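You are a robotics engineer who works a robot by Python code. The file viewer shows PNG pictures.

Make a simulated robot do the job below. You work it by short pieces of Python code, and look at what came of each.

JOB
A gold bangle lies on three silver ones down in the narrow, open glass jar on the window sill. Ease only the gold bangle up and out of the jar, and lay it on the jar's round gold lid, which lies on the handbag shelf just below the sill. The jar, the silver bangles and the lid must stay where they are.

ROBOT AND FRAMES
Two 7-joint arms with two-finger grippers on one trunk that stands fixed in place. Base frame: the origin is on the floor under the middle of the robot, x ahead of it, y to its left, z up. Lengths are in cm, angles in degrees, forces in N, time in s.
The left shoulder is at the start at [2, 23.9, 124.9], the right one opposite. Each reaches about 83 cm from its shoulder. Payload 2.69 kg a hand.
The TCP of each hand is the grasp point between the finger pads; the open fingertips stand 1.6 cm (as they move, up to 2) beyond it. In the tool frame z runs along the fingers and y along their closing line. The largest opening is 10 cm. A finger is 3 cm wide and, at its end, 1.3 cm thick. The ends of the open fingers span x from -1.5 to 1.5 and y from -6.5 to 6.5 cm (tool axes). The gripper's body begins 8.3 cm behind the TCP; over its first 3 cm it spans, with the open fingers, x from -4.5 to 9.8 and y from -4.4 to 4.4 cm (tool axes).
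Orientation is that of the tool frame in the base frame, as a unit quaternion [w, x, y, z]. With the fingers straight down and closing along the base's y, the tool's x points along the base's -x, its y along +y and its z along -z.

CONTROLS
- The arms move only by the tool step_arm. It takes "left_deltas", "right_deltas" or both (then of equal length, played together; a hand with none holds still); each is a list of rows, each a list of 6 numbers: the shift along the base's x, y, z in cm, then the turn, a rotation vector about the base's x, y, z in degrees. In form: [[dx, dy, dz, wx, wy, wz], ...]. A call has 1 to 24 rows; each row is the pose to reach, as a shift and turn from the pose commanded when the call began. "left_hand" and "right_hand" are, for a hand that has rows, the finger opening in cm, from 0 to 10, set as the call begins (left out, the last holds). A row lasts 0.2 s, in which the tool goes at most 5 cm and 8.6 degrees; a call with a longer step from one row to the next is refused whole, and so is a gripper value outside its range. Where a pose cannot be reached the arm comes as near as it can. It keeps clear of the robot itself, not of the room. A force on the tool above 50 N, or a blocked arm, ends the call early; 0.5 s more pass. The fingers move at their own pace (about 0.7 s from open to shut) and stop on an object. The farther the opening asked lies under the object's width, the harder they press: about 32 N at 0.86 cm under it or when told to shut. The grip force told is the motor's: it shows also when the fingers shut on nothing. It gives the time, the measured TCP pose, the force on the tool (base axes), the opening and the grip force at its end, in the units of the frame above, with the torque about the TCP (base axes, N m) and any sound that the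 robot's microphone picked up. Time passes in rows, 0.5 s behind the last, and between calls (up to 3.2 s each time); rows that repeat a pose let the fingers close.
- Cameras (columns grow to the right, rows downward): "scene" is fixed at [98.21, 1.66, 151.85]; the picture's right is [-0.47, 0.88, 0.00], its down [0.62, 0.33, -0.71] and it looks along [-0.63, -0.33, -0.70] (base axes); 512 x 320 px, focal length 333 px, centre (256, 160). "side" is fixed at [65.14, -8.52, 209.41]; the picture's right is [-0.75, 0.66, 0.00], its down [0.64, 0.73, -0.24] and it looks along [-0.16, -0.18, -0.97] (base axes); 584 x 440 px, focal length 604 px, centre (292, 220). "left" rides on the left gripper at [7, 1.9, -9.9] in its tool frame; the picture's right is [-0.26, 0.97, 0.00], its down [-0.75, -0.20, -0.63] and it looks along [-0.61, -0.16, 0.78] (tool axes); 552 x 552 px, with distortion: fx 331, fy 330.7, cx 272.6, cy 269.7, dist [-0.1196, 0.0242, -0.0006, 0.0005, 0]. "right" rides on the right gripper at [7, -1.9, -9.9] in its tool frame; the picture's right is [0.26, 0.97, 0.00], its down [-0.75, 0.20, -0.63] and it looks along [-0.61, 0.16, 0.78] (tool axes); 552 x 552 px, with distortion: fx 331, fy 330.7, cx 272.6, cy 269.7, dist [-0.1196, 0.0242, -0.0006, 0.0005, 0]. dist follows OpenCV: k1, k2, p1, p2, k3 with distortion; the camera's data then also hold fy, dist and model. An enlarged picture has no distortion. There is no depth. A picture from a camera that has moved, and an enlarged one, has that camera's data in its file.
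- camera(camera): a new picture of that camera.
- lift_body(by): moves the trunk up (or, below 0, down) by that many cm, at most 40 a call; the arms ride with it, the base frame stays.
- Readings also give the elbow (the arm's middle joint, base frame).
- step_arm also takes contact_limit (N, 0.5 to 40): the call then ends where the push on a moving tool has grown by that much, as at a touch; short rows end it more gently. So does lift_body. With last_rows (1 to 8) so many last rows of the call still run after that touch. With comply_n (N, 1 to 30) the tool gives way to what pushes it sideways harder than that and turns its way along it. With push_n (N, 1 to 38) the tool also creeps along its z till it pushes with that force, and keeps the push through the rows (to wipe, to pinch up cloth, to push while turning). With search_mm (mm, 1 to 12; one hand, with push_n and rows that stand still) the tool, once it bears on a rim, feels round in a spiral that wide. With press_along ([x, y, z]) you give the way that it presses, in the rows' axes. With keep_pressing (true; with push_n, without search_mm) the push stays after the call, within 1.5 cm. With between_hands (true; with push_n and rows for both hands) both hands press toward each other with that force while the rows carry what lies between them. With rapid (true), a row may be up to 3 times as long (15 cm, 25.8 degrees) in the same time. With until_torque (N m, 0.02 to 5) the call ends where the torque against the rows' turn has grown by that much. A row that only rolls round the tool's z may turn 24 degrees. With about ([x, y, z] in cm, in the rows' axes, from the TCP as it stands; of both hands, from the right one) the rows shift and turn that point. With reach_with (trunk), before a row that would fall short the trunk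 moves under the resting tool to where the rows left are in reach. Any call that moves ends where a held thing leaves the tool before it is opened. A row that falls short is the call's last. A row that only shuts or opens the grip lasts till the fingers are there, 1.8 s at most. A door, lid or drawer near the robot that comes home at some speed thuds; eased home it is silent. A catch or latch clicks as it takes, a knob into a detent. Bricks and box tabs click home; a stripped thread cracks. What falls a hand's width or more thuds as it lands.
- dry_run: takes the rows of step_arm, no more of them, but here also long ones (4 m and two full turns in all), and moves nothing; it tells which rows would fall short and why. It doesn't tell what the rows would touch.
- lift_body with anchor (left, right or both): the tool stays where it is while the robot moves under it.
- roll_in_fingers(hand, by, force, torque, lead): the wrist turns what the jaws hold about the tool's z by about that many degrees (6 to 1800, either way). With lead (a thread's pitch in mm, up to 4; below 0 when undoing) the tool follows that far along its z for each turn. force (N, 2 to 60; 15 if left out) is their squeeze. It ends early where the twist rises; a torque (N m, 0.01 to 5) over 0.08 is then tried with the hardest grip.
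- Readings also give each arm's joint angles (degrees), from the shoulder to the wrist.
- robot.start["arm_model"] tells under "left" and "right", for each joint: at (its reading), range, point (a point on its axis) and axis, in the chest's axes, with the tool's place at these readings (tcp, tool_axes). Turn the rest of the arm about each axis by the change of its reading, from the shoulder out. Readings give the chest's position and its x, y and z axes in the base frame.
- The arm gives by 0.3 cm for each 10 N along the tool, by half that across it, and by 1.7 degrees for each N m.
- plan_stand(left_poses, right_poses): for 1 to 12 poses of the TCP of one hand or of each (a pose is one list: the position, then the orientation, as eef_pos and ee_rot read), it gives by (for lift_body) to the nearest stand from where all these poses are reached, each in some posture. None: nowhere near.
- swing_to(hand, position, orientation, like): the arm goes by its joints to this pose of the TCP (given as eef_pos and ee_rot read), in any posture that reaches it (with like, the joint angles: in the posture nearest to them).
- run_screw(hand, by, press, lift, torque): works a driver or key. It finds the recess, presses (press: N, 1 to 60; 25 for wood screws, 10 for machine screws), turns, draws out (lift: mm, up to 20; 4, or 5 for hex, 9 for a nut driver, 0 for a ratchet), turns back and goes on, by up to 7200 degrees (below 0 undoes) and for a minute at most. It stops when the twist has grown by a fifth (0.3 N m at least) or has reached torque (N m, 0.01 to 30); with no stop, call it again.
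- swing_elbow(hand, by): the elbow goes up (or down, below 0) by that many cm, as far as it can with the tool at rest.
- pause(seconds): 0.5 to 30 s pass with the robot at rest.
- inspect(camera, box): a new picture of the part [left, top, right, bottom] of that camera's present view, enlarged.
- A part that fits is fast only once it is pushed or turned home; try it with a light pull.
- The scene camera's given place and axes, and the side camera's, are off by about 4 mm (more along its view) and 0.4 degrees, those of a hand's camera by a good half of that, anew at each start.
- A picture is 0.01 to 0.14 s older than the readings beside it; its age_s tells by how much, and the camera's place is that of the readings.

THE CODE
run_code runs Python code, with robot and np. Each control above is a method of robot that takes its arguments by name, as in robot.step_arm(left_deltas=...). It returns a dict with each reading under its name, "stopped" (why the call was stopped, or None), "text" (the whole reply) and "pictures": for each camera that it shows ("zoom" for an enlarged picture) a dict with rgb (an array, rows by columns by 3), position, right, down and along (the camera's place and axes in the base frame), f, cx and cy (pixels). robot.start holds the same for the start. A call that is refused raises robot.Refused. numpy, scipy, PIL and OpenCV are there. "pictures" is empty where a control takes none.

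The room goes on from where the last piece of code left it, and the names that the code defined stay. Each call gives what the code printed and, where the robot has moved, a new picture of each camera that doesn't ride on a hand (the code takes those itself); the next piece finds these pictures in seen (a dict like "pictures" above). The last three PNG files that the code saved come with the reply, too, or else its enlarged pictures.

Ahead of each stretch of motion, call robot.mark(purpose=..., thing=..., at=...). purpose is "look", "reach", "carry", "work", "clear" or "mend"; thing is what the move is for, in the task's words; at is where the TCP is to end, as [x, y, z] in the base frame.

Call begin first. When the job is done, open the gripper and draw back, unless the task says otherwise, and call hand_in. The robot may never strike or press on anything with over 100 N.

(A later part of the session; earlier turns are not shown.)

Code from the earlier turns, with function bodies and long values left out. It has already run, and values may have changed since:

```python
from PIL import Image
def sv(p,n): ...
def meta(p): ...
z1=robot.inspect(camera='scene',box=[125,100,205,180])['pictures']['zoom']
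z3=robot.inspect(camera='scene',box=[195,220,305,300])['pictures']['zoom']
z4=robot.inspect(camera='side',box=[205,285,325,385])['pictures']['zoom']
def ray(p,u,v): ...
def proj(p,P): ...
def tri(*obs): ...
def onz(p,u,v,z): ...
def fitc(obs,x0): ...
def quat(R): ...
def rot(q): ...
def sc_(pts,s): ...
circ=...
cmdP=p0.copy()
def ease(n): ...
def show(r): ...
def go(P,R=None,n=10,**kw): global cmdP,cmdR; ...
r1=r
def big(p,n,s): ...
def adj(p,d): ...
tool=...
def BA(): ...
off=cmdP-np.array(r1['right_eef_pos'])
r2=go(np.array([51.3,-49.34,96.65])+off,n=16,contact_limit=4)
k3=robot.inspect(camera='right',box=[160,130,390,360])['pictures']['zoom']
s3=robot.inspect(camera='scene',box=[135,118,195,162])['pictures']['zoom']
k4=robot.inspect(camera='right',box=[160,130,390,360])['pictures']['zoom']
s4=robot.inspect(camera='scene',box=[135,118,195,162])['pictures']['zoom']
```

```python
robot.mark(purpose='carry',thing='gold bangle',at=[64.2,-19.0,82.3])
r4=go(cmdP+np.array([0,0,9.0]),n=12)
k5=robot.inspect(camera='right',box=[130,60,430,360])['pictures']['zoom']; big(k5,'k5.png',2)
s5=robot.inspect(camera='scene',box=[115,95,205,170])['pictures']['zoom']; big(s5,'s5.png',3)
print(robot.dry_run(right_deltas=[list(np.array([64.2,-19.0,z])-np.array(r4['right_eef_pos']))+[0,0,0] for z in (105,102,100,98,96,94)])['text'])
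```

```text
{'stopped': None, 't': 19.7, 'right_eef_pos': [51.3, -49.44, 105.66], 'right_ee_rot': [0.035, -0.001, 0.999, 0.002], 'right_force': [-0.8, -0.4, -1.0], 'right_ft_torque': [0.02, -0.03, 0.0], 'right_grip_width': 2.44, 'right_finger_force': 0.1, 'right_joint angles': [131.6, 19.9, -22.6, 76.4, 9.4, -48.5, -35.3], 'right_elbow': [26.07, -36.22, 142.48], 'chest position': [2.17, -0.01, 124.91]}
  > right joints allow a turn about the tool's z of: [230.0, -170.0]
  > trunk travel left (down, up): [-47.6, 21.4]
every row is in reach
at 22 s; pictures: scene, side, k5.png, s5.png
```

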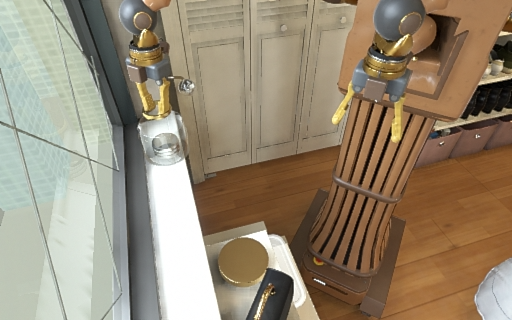

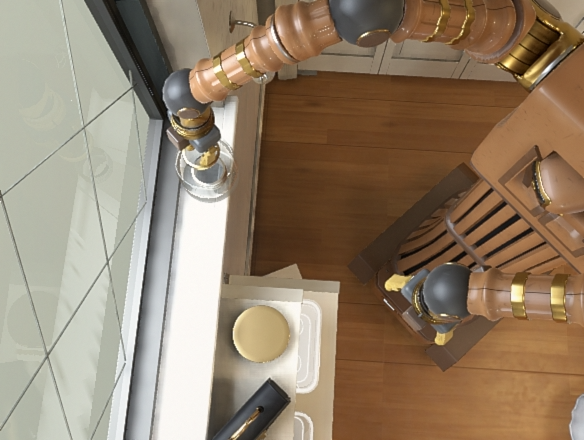

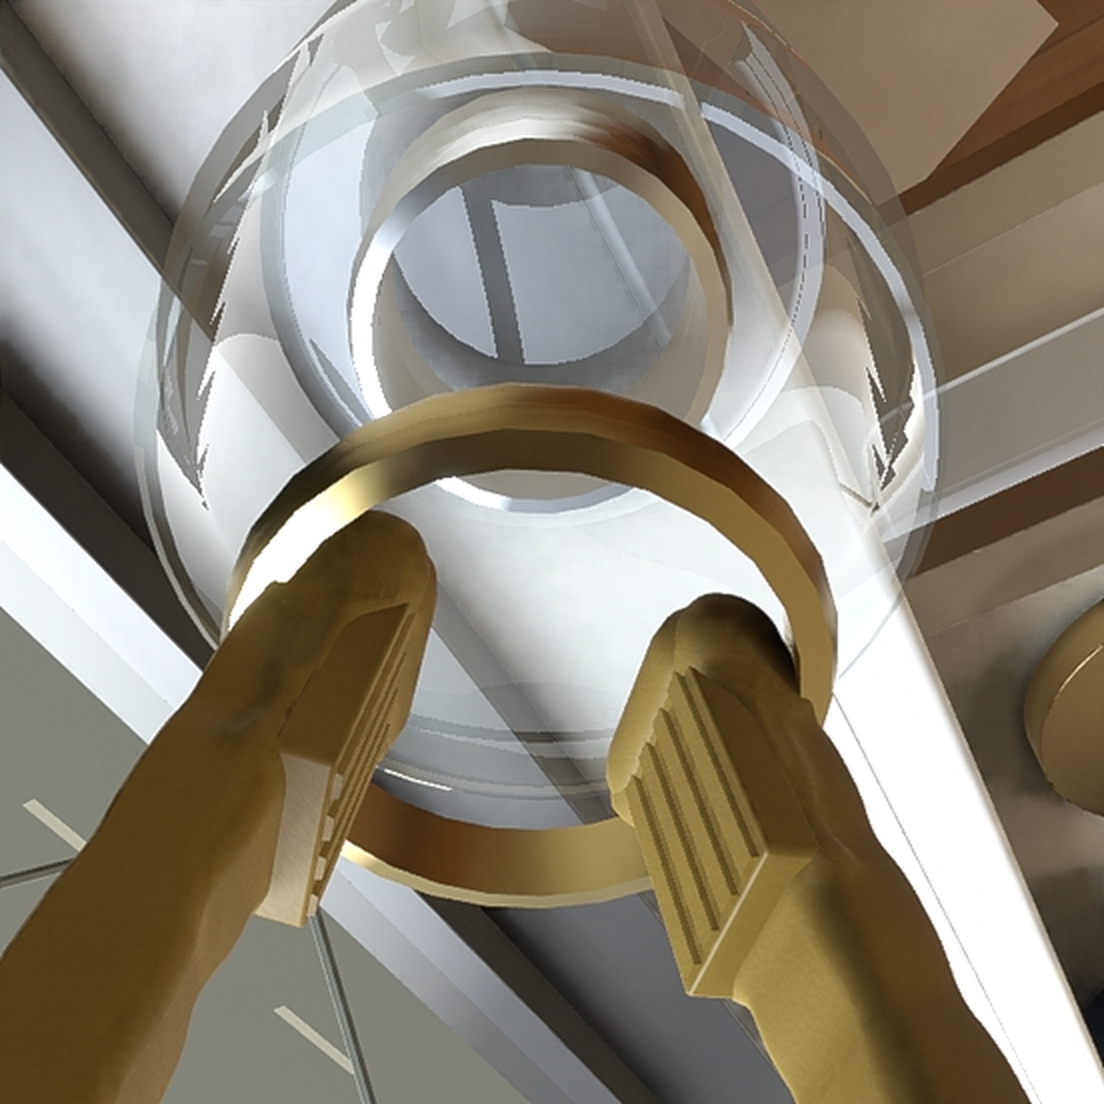

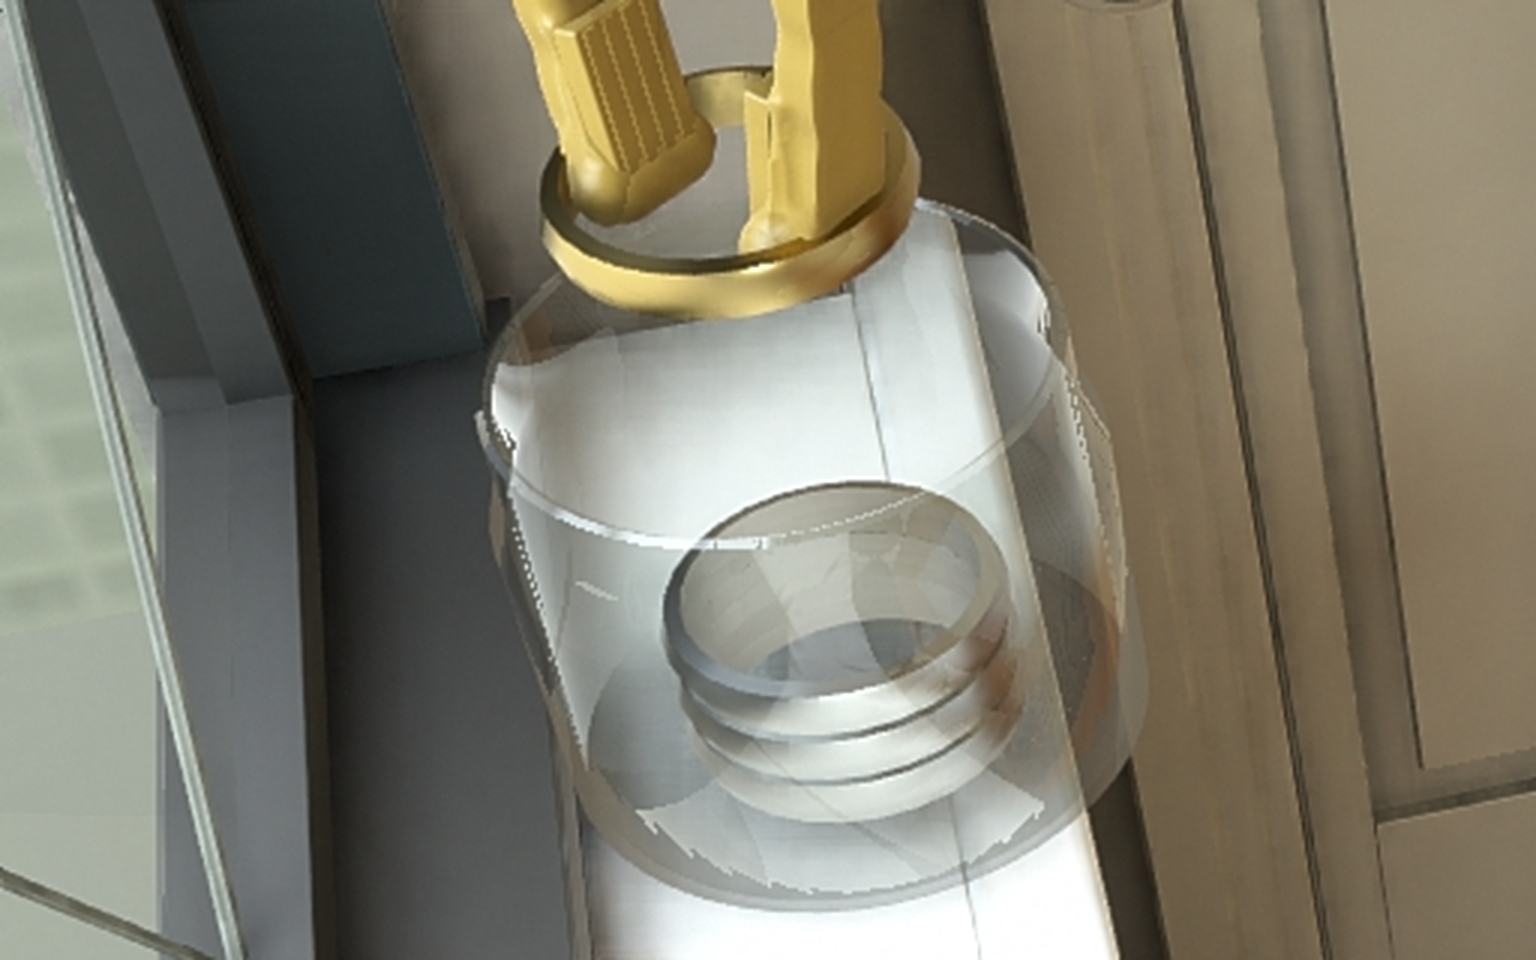

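```python
d=np.array([64.15,-19.0,103.0])-np.array(r4['right_eef_pos'])
rows=[[float(d[0]*s),float(d[1]*s),float(d[2]*s**3),0,0,0] for s in ease(15)]
r5=robot.step_arm(right_deltas=rows); show(r5); cmdP=cmdP+d
h6=robot.camera(camera='right')['pictures']['right']; big(h6,'h6.png',2)
```

```text
{'stopped': None, 't': 28.6, 'right_eef_pos': [64.04, -18.98, 102.91], 'right_ee_rot': [0.031, 0.001, 1.0, -0.001], 'right_force': [0.3, 0.0, -0.2], 'right_ft_torque': [0.01, -0.01, -0.01], 'right_grip_width': 2.51, 'right_finger_force': 0.0, 'right_joint angles': [112.9, -10.0, -11.1, 49.3, 15.8, -60.2, -1.8], 'right_elbow': [32.49, -18.51, 134.62], 'chest position': [2.17, 0.0, 124.91]}
  > right joints allow a turn about the tool's z of: [180.0, -180.0]
  > trunk travel left (down, up): [-47.6, 21.4]
at 29 s; pictures: scene, side, h6.png
```

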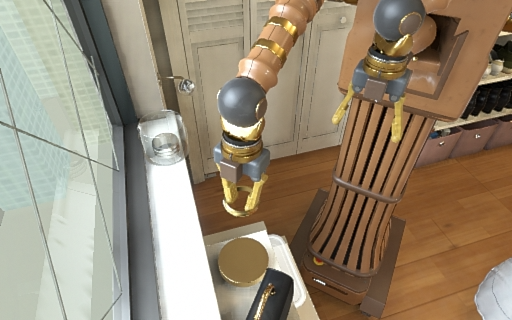

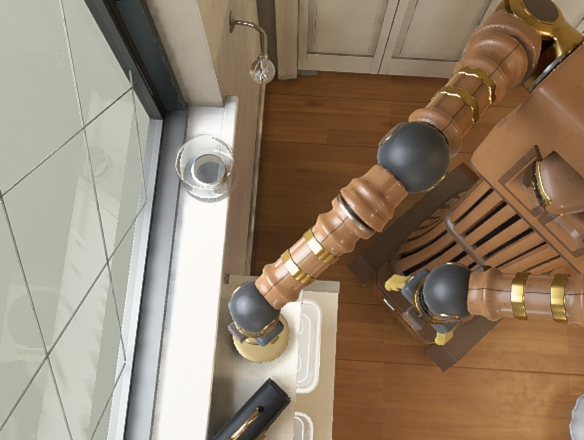

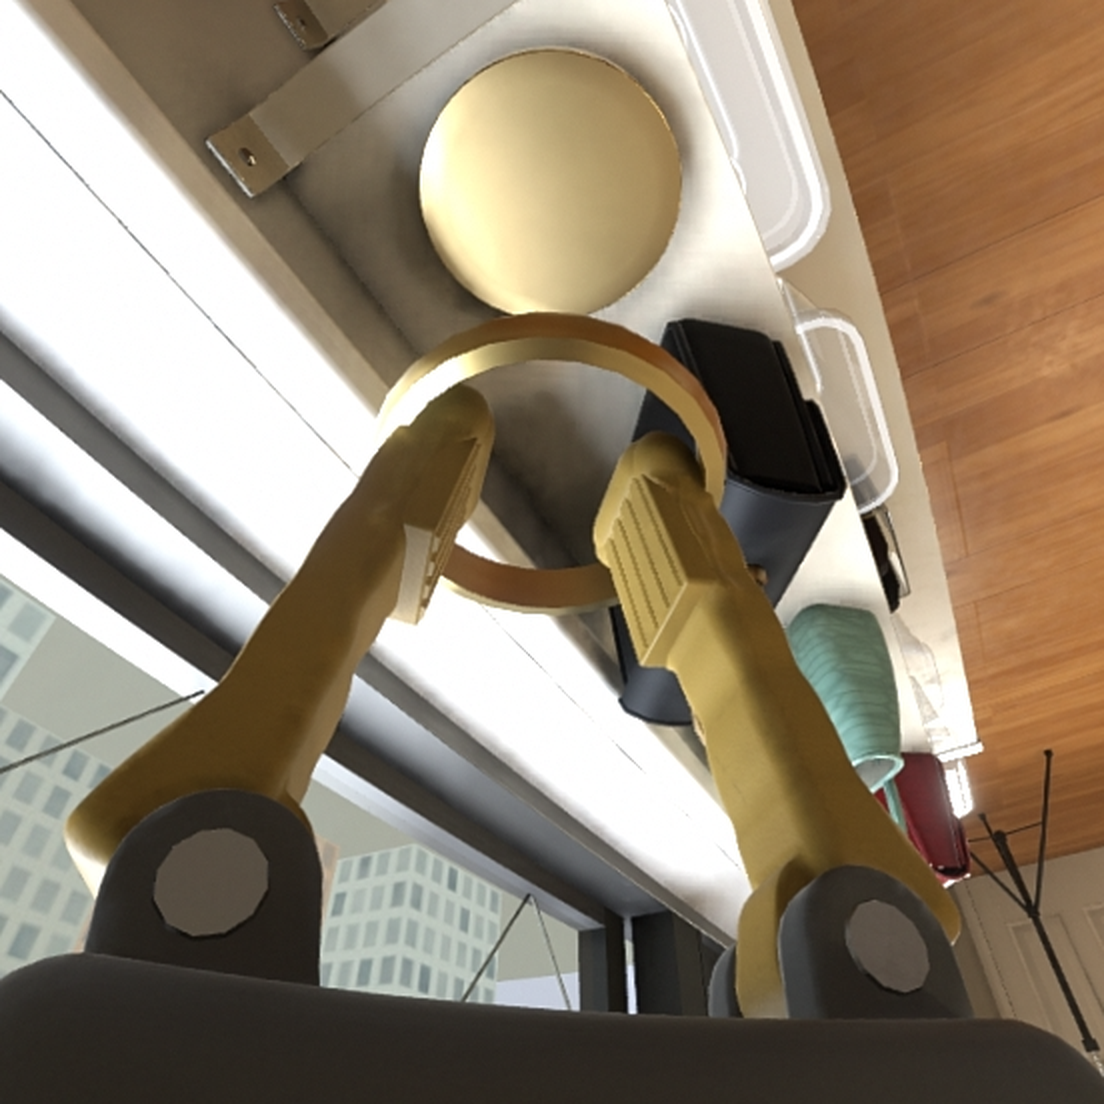

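```python
k6=robot.inspect(camera='right',box=[130,60,430,360])['pictures']['zoom']; big(k6,'k6.png',2)
circ['lid'].append(('right',h6,sc_([(420,190),(450,100),(550,48),(645,90),(681,180),(650,272),(600,308),(470,290)],2)))
D,V=BA()
hA=adj(h6,D['right'])
for uv in [(68,0),(230,210),(370,380)]:
    P=onz(hA,uv[0]/2,uv[1]/2,90.3); print(P.round(1), round(float((np.array([64.2,-19])-P[:2])@np.array([-.719,.695])),1))
```

```text
94.89817361014897 269
scene [-0.02 -0.1   0.08  0.23  0.33 -0.27]
side [-0.2   0.01  0.28  0.37  0.14 -0.04]
left [-0.03  0.09 -0.29 -0.11 -0.1  -0.12]
right [ 0.03 -0.2  -0.08 -0.08 -0.12  0.34]
lid [ 64.28 -19.05  80.46   5.91] [0.05 0.04 0.17 0.01]
goldin [ 51.31 -49.31  96.09   3.  ] [0.03 0.02 0.16 0.01]
rim [ 51.44 -49.33 100.74   5.58] [0.05 0.04 0.16 0.02]
goldbot [ 51.32 -49.32  94.87   3.01] [0.03 0.02 0.16 0.01]
bracket [ 53.33 -18.36  78.45] [0.06 0.06 0.19]
bracket2 [ 51.3  -20.35  78.46] [0.06 0.06 0.19]
sph [0.97 1.39 0.96] [0.03 0.02 0.16]
pad [ 1.08  1.58 -2.39] [0.03 0.02 0.16]
[ 59.5 -34.3  90.3] 7.2
[ 64.5 -29.7  90.3] 7.7
[ 69.8 -24.6  90.3] 7.9
at 31 s; pictures: k6.png
```

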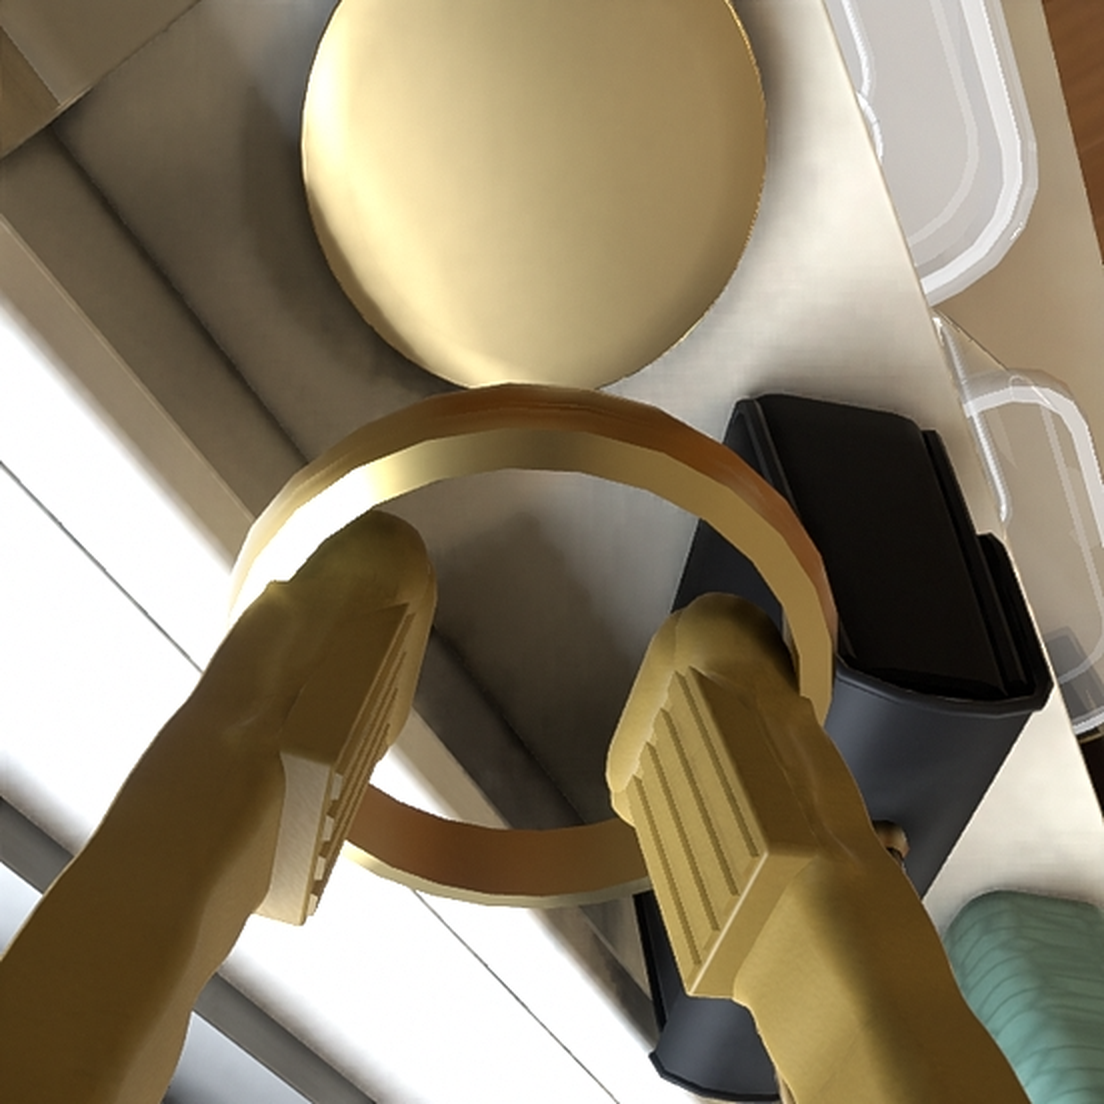

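```python
r6=robot.lift_body(by=-17.5); show(r6); print(r6['left_eef_pos'],r6['left_force'])
cmdP=np.array(r6['right_eef_pos'])
k7=robot.inspect(camera='right',box=[100,50,450,400])['pictures']['zoom']; big(k7,'k7.png',2)
s7=robot.inspect(camera='scene',box=[190,200,310,300])['pictures']['zoom']; big(s7,'s7.png',2)
print(robot.dry_run(right_deltas=[list(np.array([64.15,-19.0,82.0])-cmdP)+[0,0,0]])['text'])
```

```text
{'stopped': None, 't': 36.2, 'right_eef_pos': [64.01, -18.93, 85.43], 'right_ee_rot': [0.032, 0.001, 0.999, 0.0], 'right_force': [0.3, 0.3, -0.2], 'right_ft_torque': [0.02, -0.02, 0.06], 'right_grip_width': 2.51, 'right_finger_force': 0.0, 'right_joint angles': [112.2, -10.7, -13.2, 48.4, 18.2, -60.7, -2.9], 'right_elbow': [32.62, -18.34, 116.94], 'chest position': [1.91, -0.01, 107.37]}
  > trunk travel left (down, up): [-30.1, 38.9]
[42.89, -2.86, 94.46] [-0.2, 0.3, -0.1]
every row is in reach
at 39 s; pictures: scene, side, k7.png, s7.png
```

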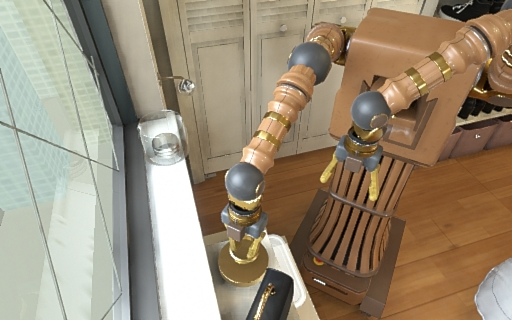

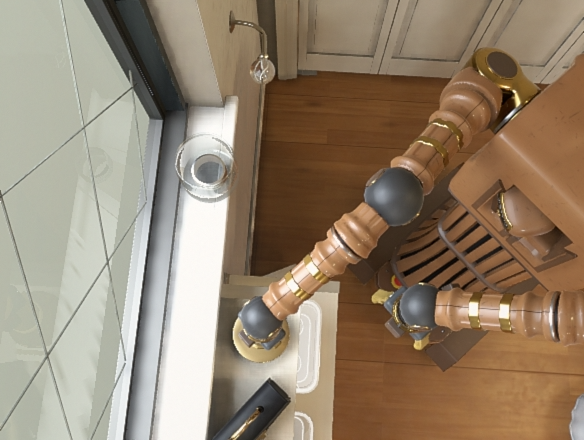

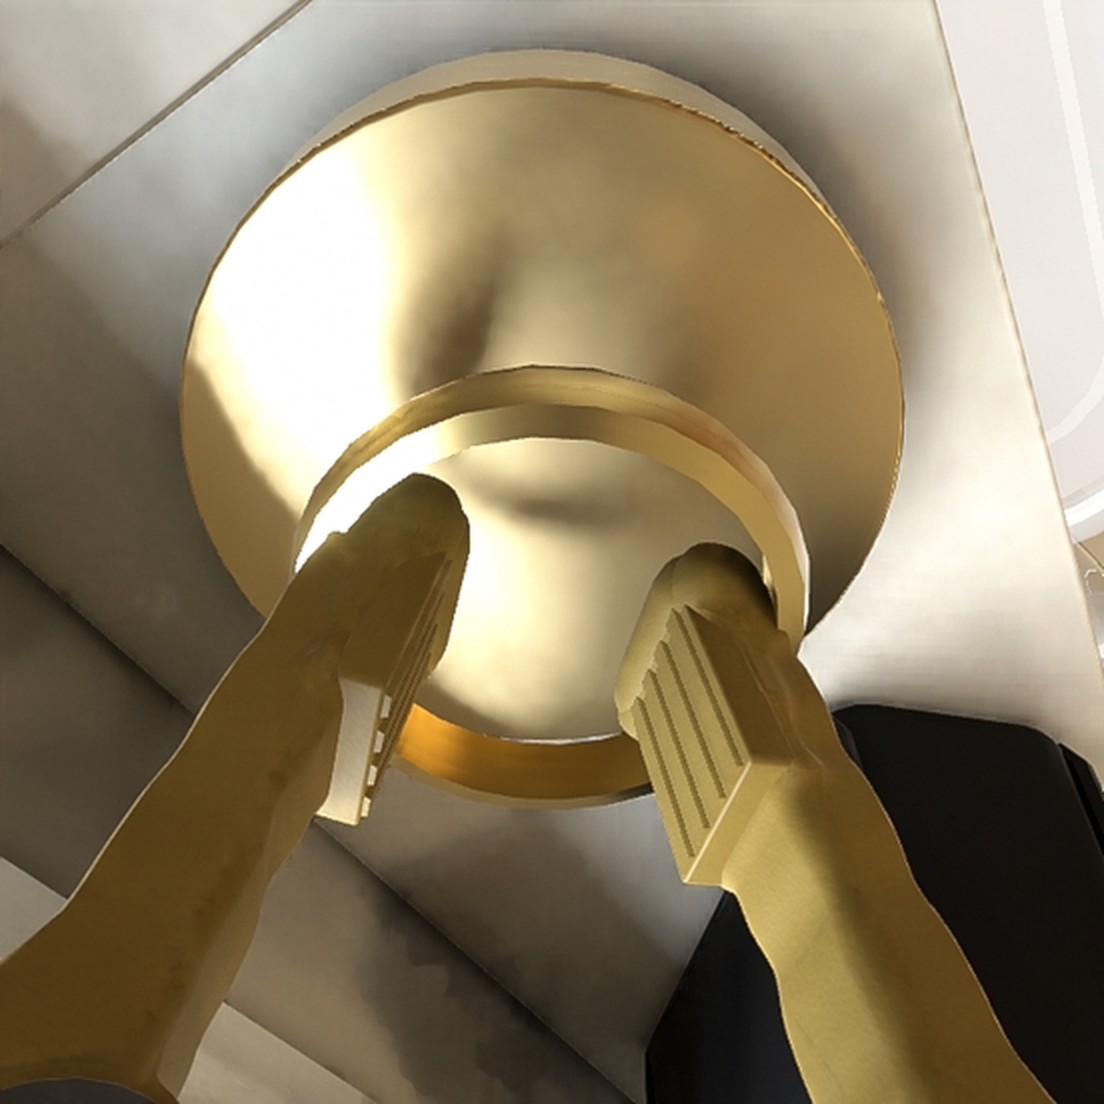

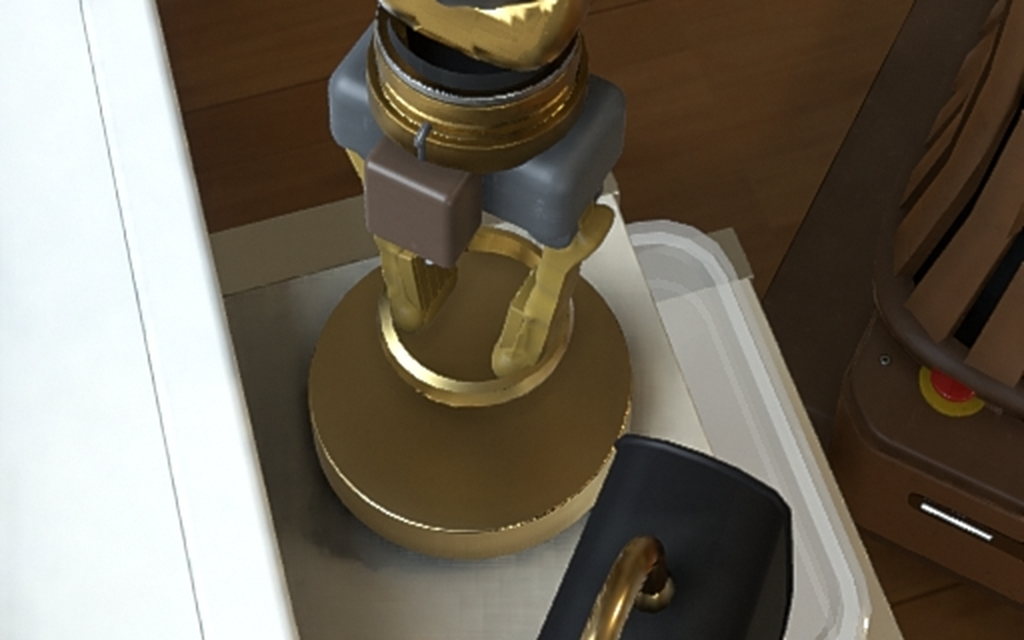

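```python
r7=go([64.2,-19.03,82.05],n=11,contact_limit=2.5)
k8=robot.inspect(camera='right',box=[100,50,450,400])['pictures']['zoom']; big(k8,'k8.png',2)
s8=robot.inspect(camera='scene',box=[205,225,285,295])['pictures']['zoom']; big(s8,'s8.png',2)
```

```text
{'stopped': "stopped in row 11 (right hand): the force on the tool changed by as much as was asked; the commanded pose now lies on the row's line, as far along as the tool got", 't': 43.4, 'right_eef_pos': [64.04, -19.1, 82.23], 'right_ee_rot': [0.032, 0.001, 0.999, 0.0], 'right_force': [0.7, -0.5, 1.1], 'right_ft_torque': [-0.01, 0.03, 0.0], 'right_grip_width': 2.51, 'right_finger_force': 0.0, 'right_joint angles': [108.5, -10.4, -13.1, 46.9, 17.9, -58.5, -2.7], 'right_elbow': [33.13, -18.84, 114.91], 'chest position': [1.89, -0.01, 107.36]}
  > right joints allow a turn about the tool's z of: [180.0, -180.0]
  > trunk travel left (down, up): [-30.1, 38.9]
  > stopped in row 11 (right hand): the force on the tool changed by as much as was asked; the commanded pose now lies on the row's line, as far along as the tool got
at 45 s; pictures: scene, side, k8.png, s8.png
```

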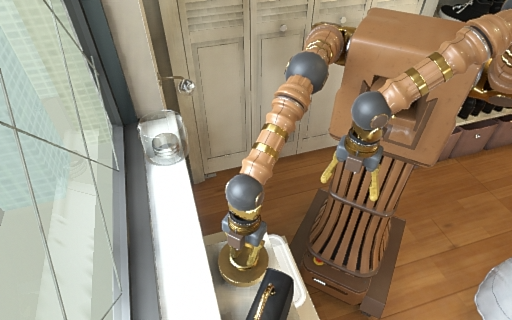

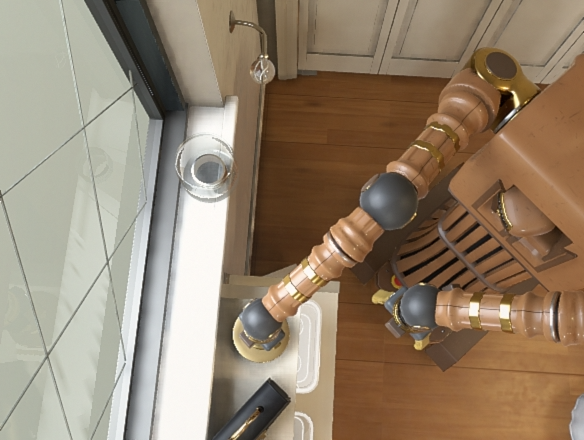

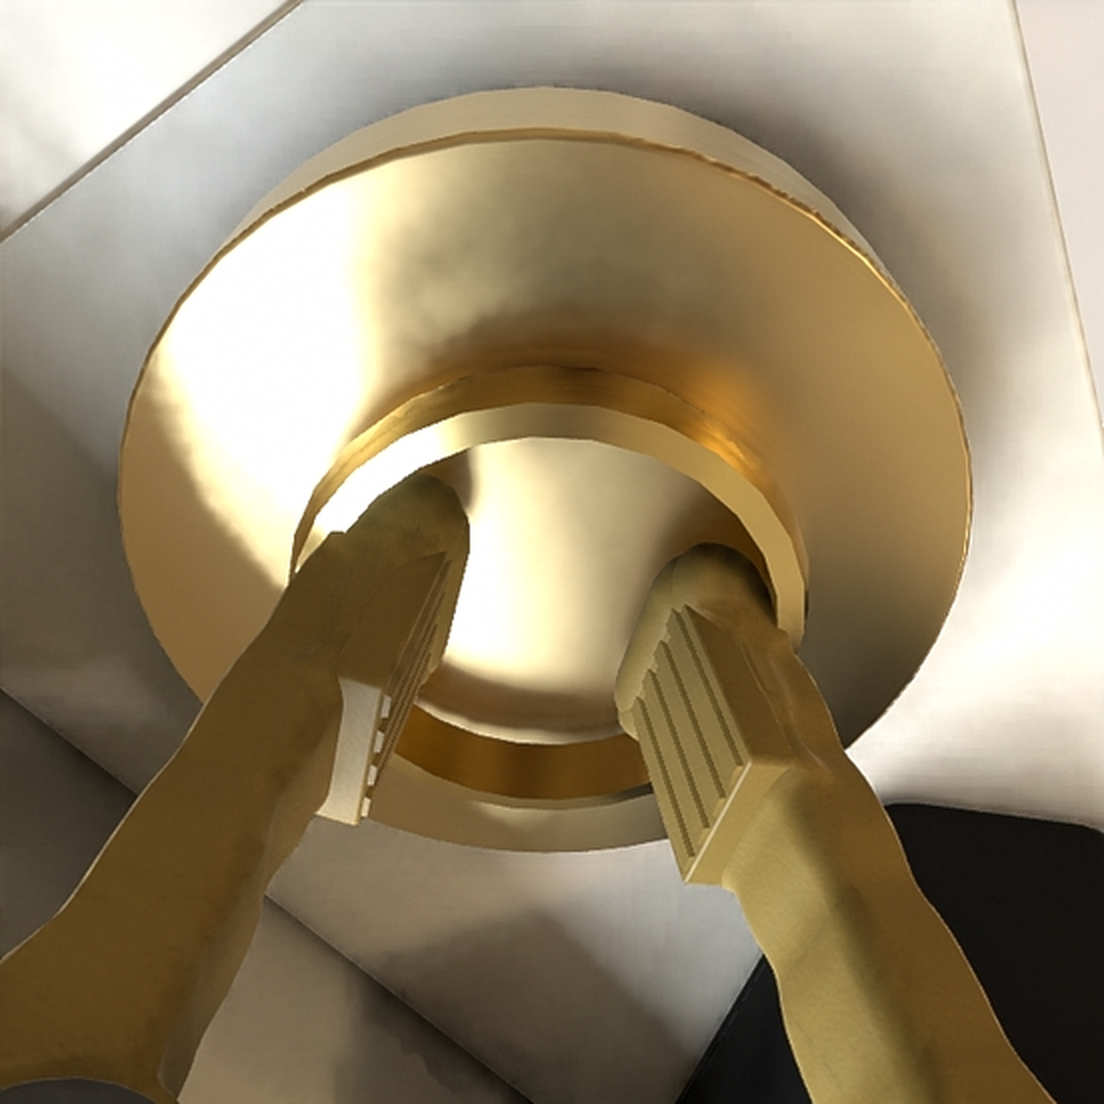

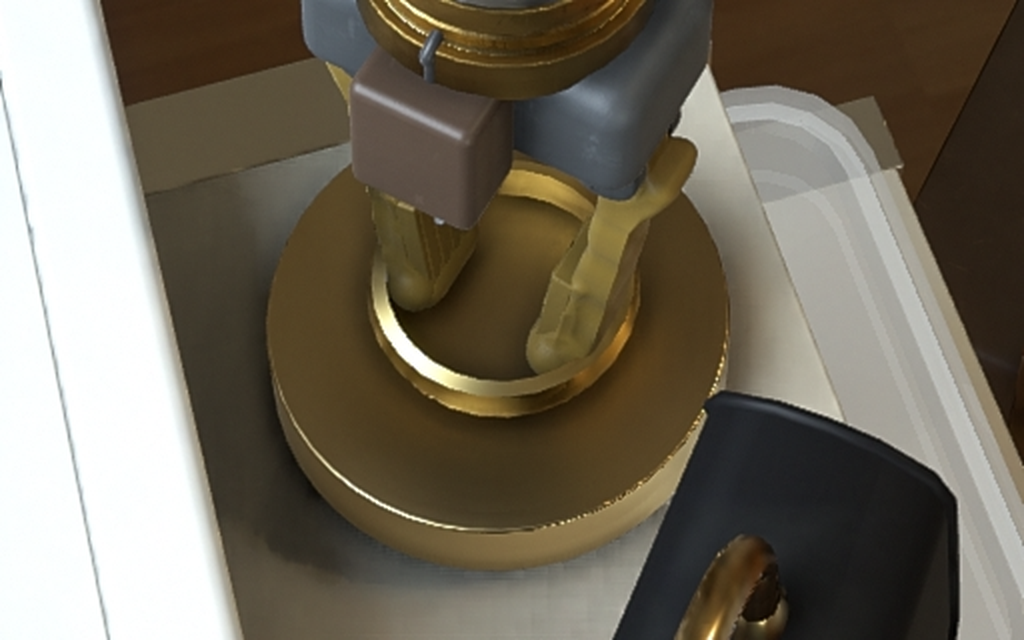

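```python
robot.mark(purpose='clear',thing='gold bangle',at=[53,-23,103])
rows=[[0,0,0,0,0,0]]*3+[[float(-3*s**3),float(-0.5*s**3),float(12*s),0,0,0] for s in ease(9)]
r8=robot.step_arm(right_deltas=rows,right_hand=1.2); show(r8)
cmdP=np.array(r8['right_eef_pos'])
if not r8['stopped'] and r8['right_grip_width']<1.6:
    r9=go([53,-23,103],n=7,right_hand=10)
s9=robot.inspect(camera='scene',box=[195,220,305,300])['pictures']['zoom']
d9=robot.inspect(camera='side',box=[205,285,325,385])['pictures']['zoom']
j9=robot.inspect(camera='scene',box=[125,100,205,180])['pictures']['zoom']
Image.fromarray(np.vstack([np.hstack([z3['rgb'],s9['rgb']]),np.hstack([z1['rgb'],j9['rgb']])])).save('f1.png')
Image.fromarray(np.hstack([z4['rgb'],d9['rgb']])).save('f2.png')
```

```text
{'stopped': None, 't': 49.4, 'right_eef_pos': [61.07, -19.8, 94.37], 'right_ee_rot': [0.033, 0.0, 0.999, 0.0], 'right_force': [0.5, -0.3, 0.1], 'right_ft_torque': [0.02, -0.02, 0.01], 'right_grip_width': 1.19, 'right_finger_force': 0.1, 'right_joint angles': [126.9, -11.2, -11.4, 60.5, 17.5, -63.4, -4.8], 'right_elbow': [29.02, -18.3, 124.06], 'chest position': [1.9, -0.01, 107.36]}
  > right joints allow a turn about the tool's z of: [70.0, -190.0]
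  > trunk travel left (down, up): [-30.1, 38.9]
{'stopped': None, 't': 51.4, 'right_eef_pos': [53.01, -22.83, 102.97], 'right_ee_rot': [0.035, 0.001, 0.999, 0.0], 'right_force': [-0.7, -0.5, 1.4], 'right_ft_torque': [-0.02, 0.02, -0.03], 'right_grip_width': 9.96, 'right_finger_force': 0.0, 'right_joint angles': [148.4, -10.3, -10.7, 83.0, 16.4, -62.7, -10.2], 'right_elbow': [21.22, -18.39, 132.95], 'chest position': [1.9, -0.01, 107.36]}
  > right joints allow a turn about the tool's z of: [50.0, -200.0]
  > trunk travel left (down, up): [-30.1, 38.9]
at 51 s; pictures: scene, side, f1.png, f2.png
```

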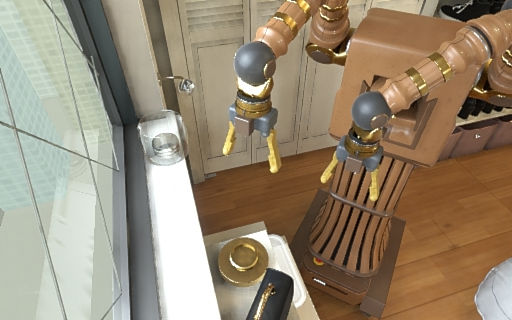

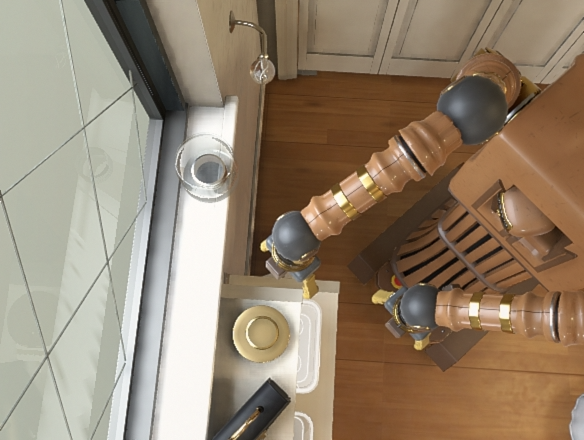

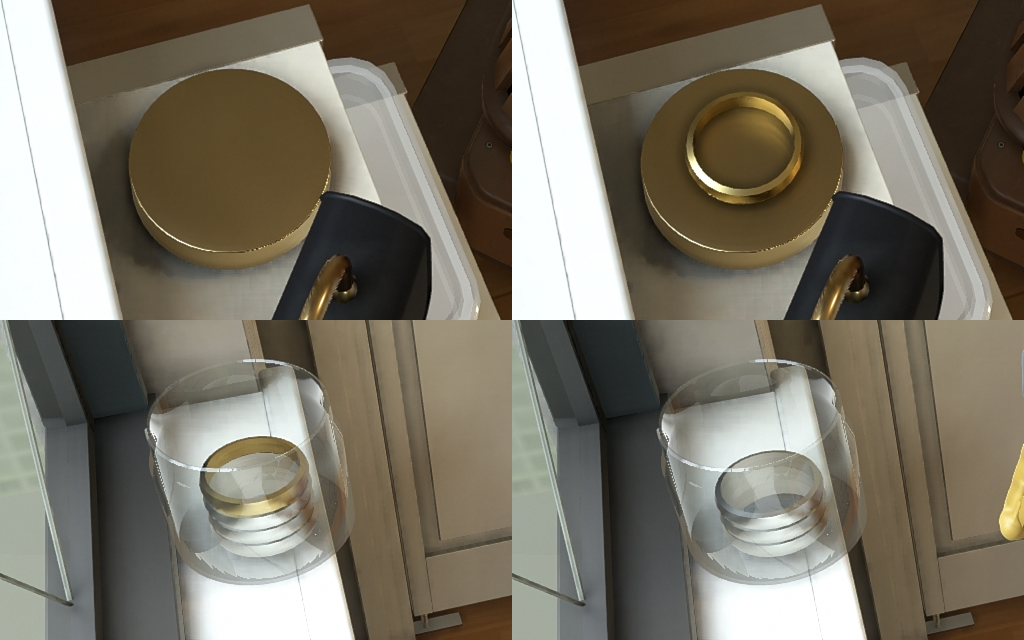

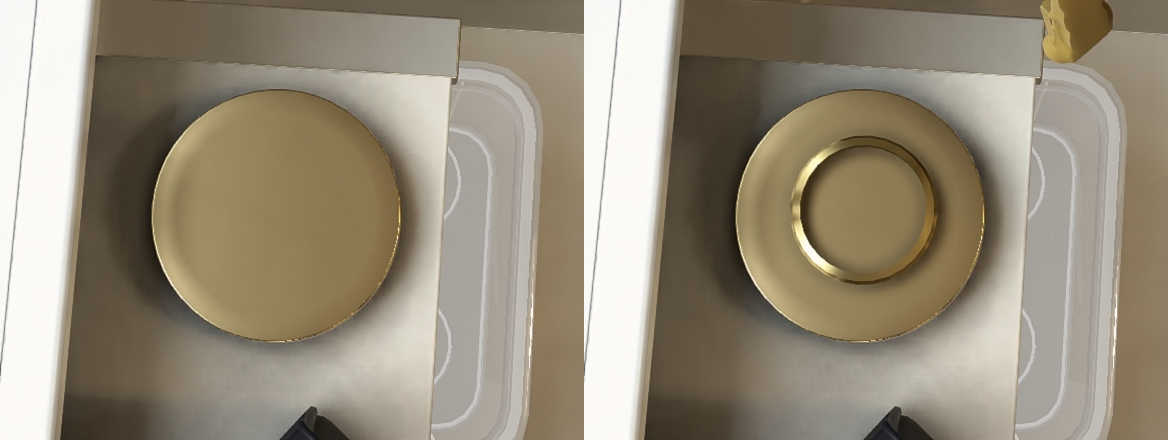

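Request:
hand_in()

```text
Handed in.
```

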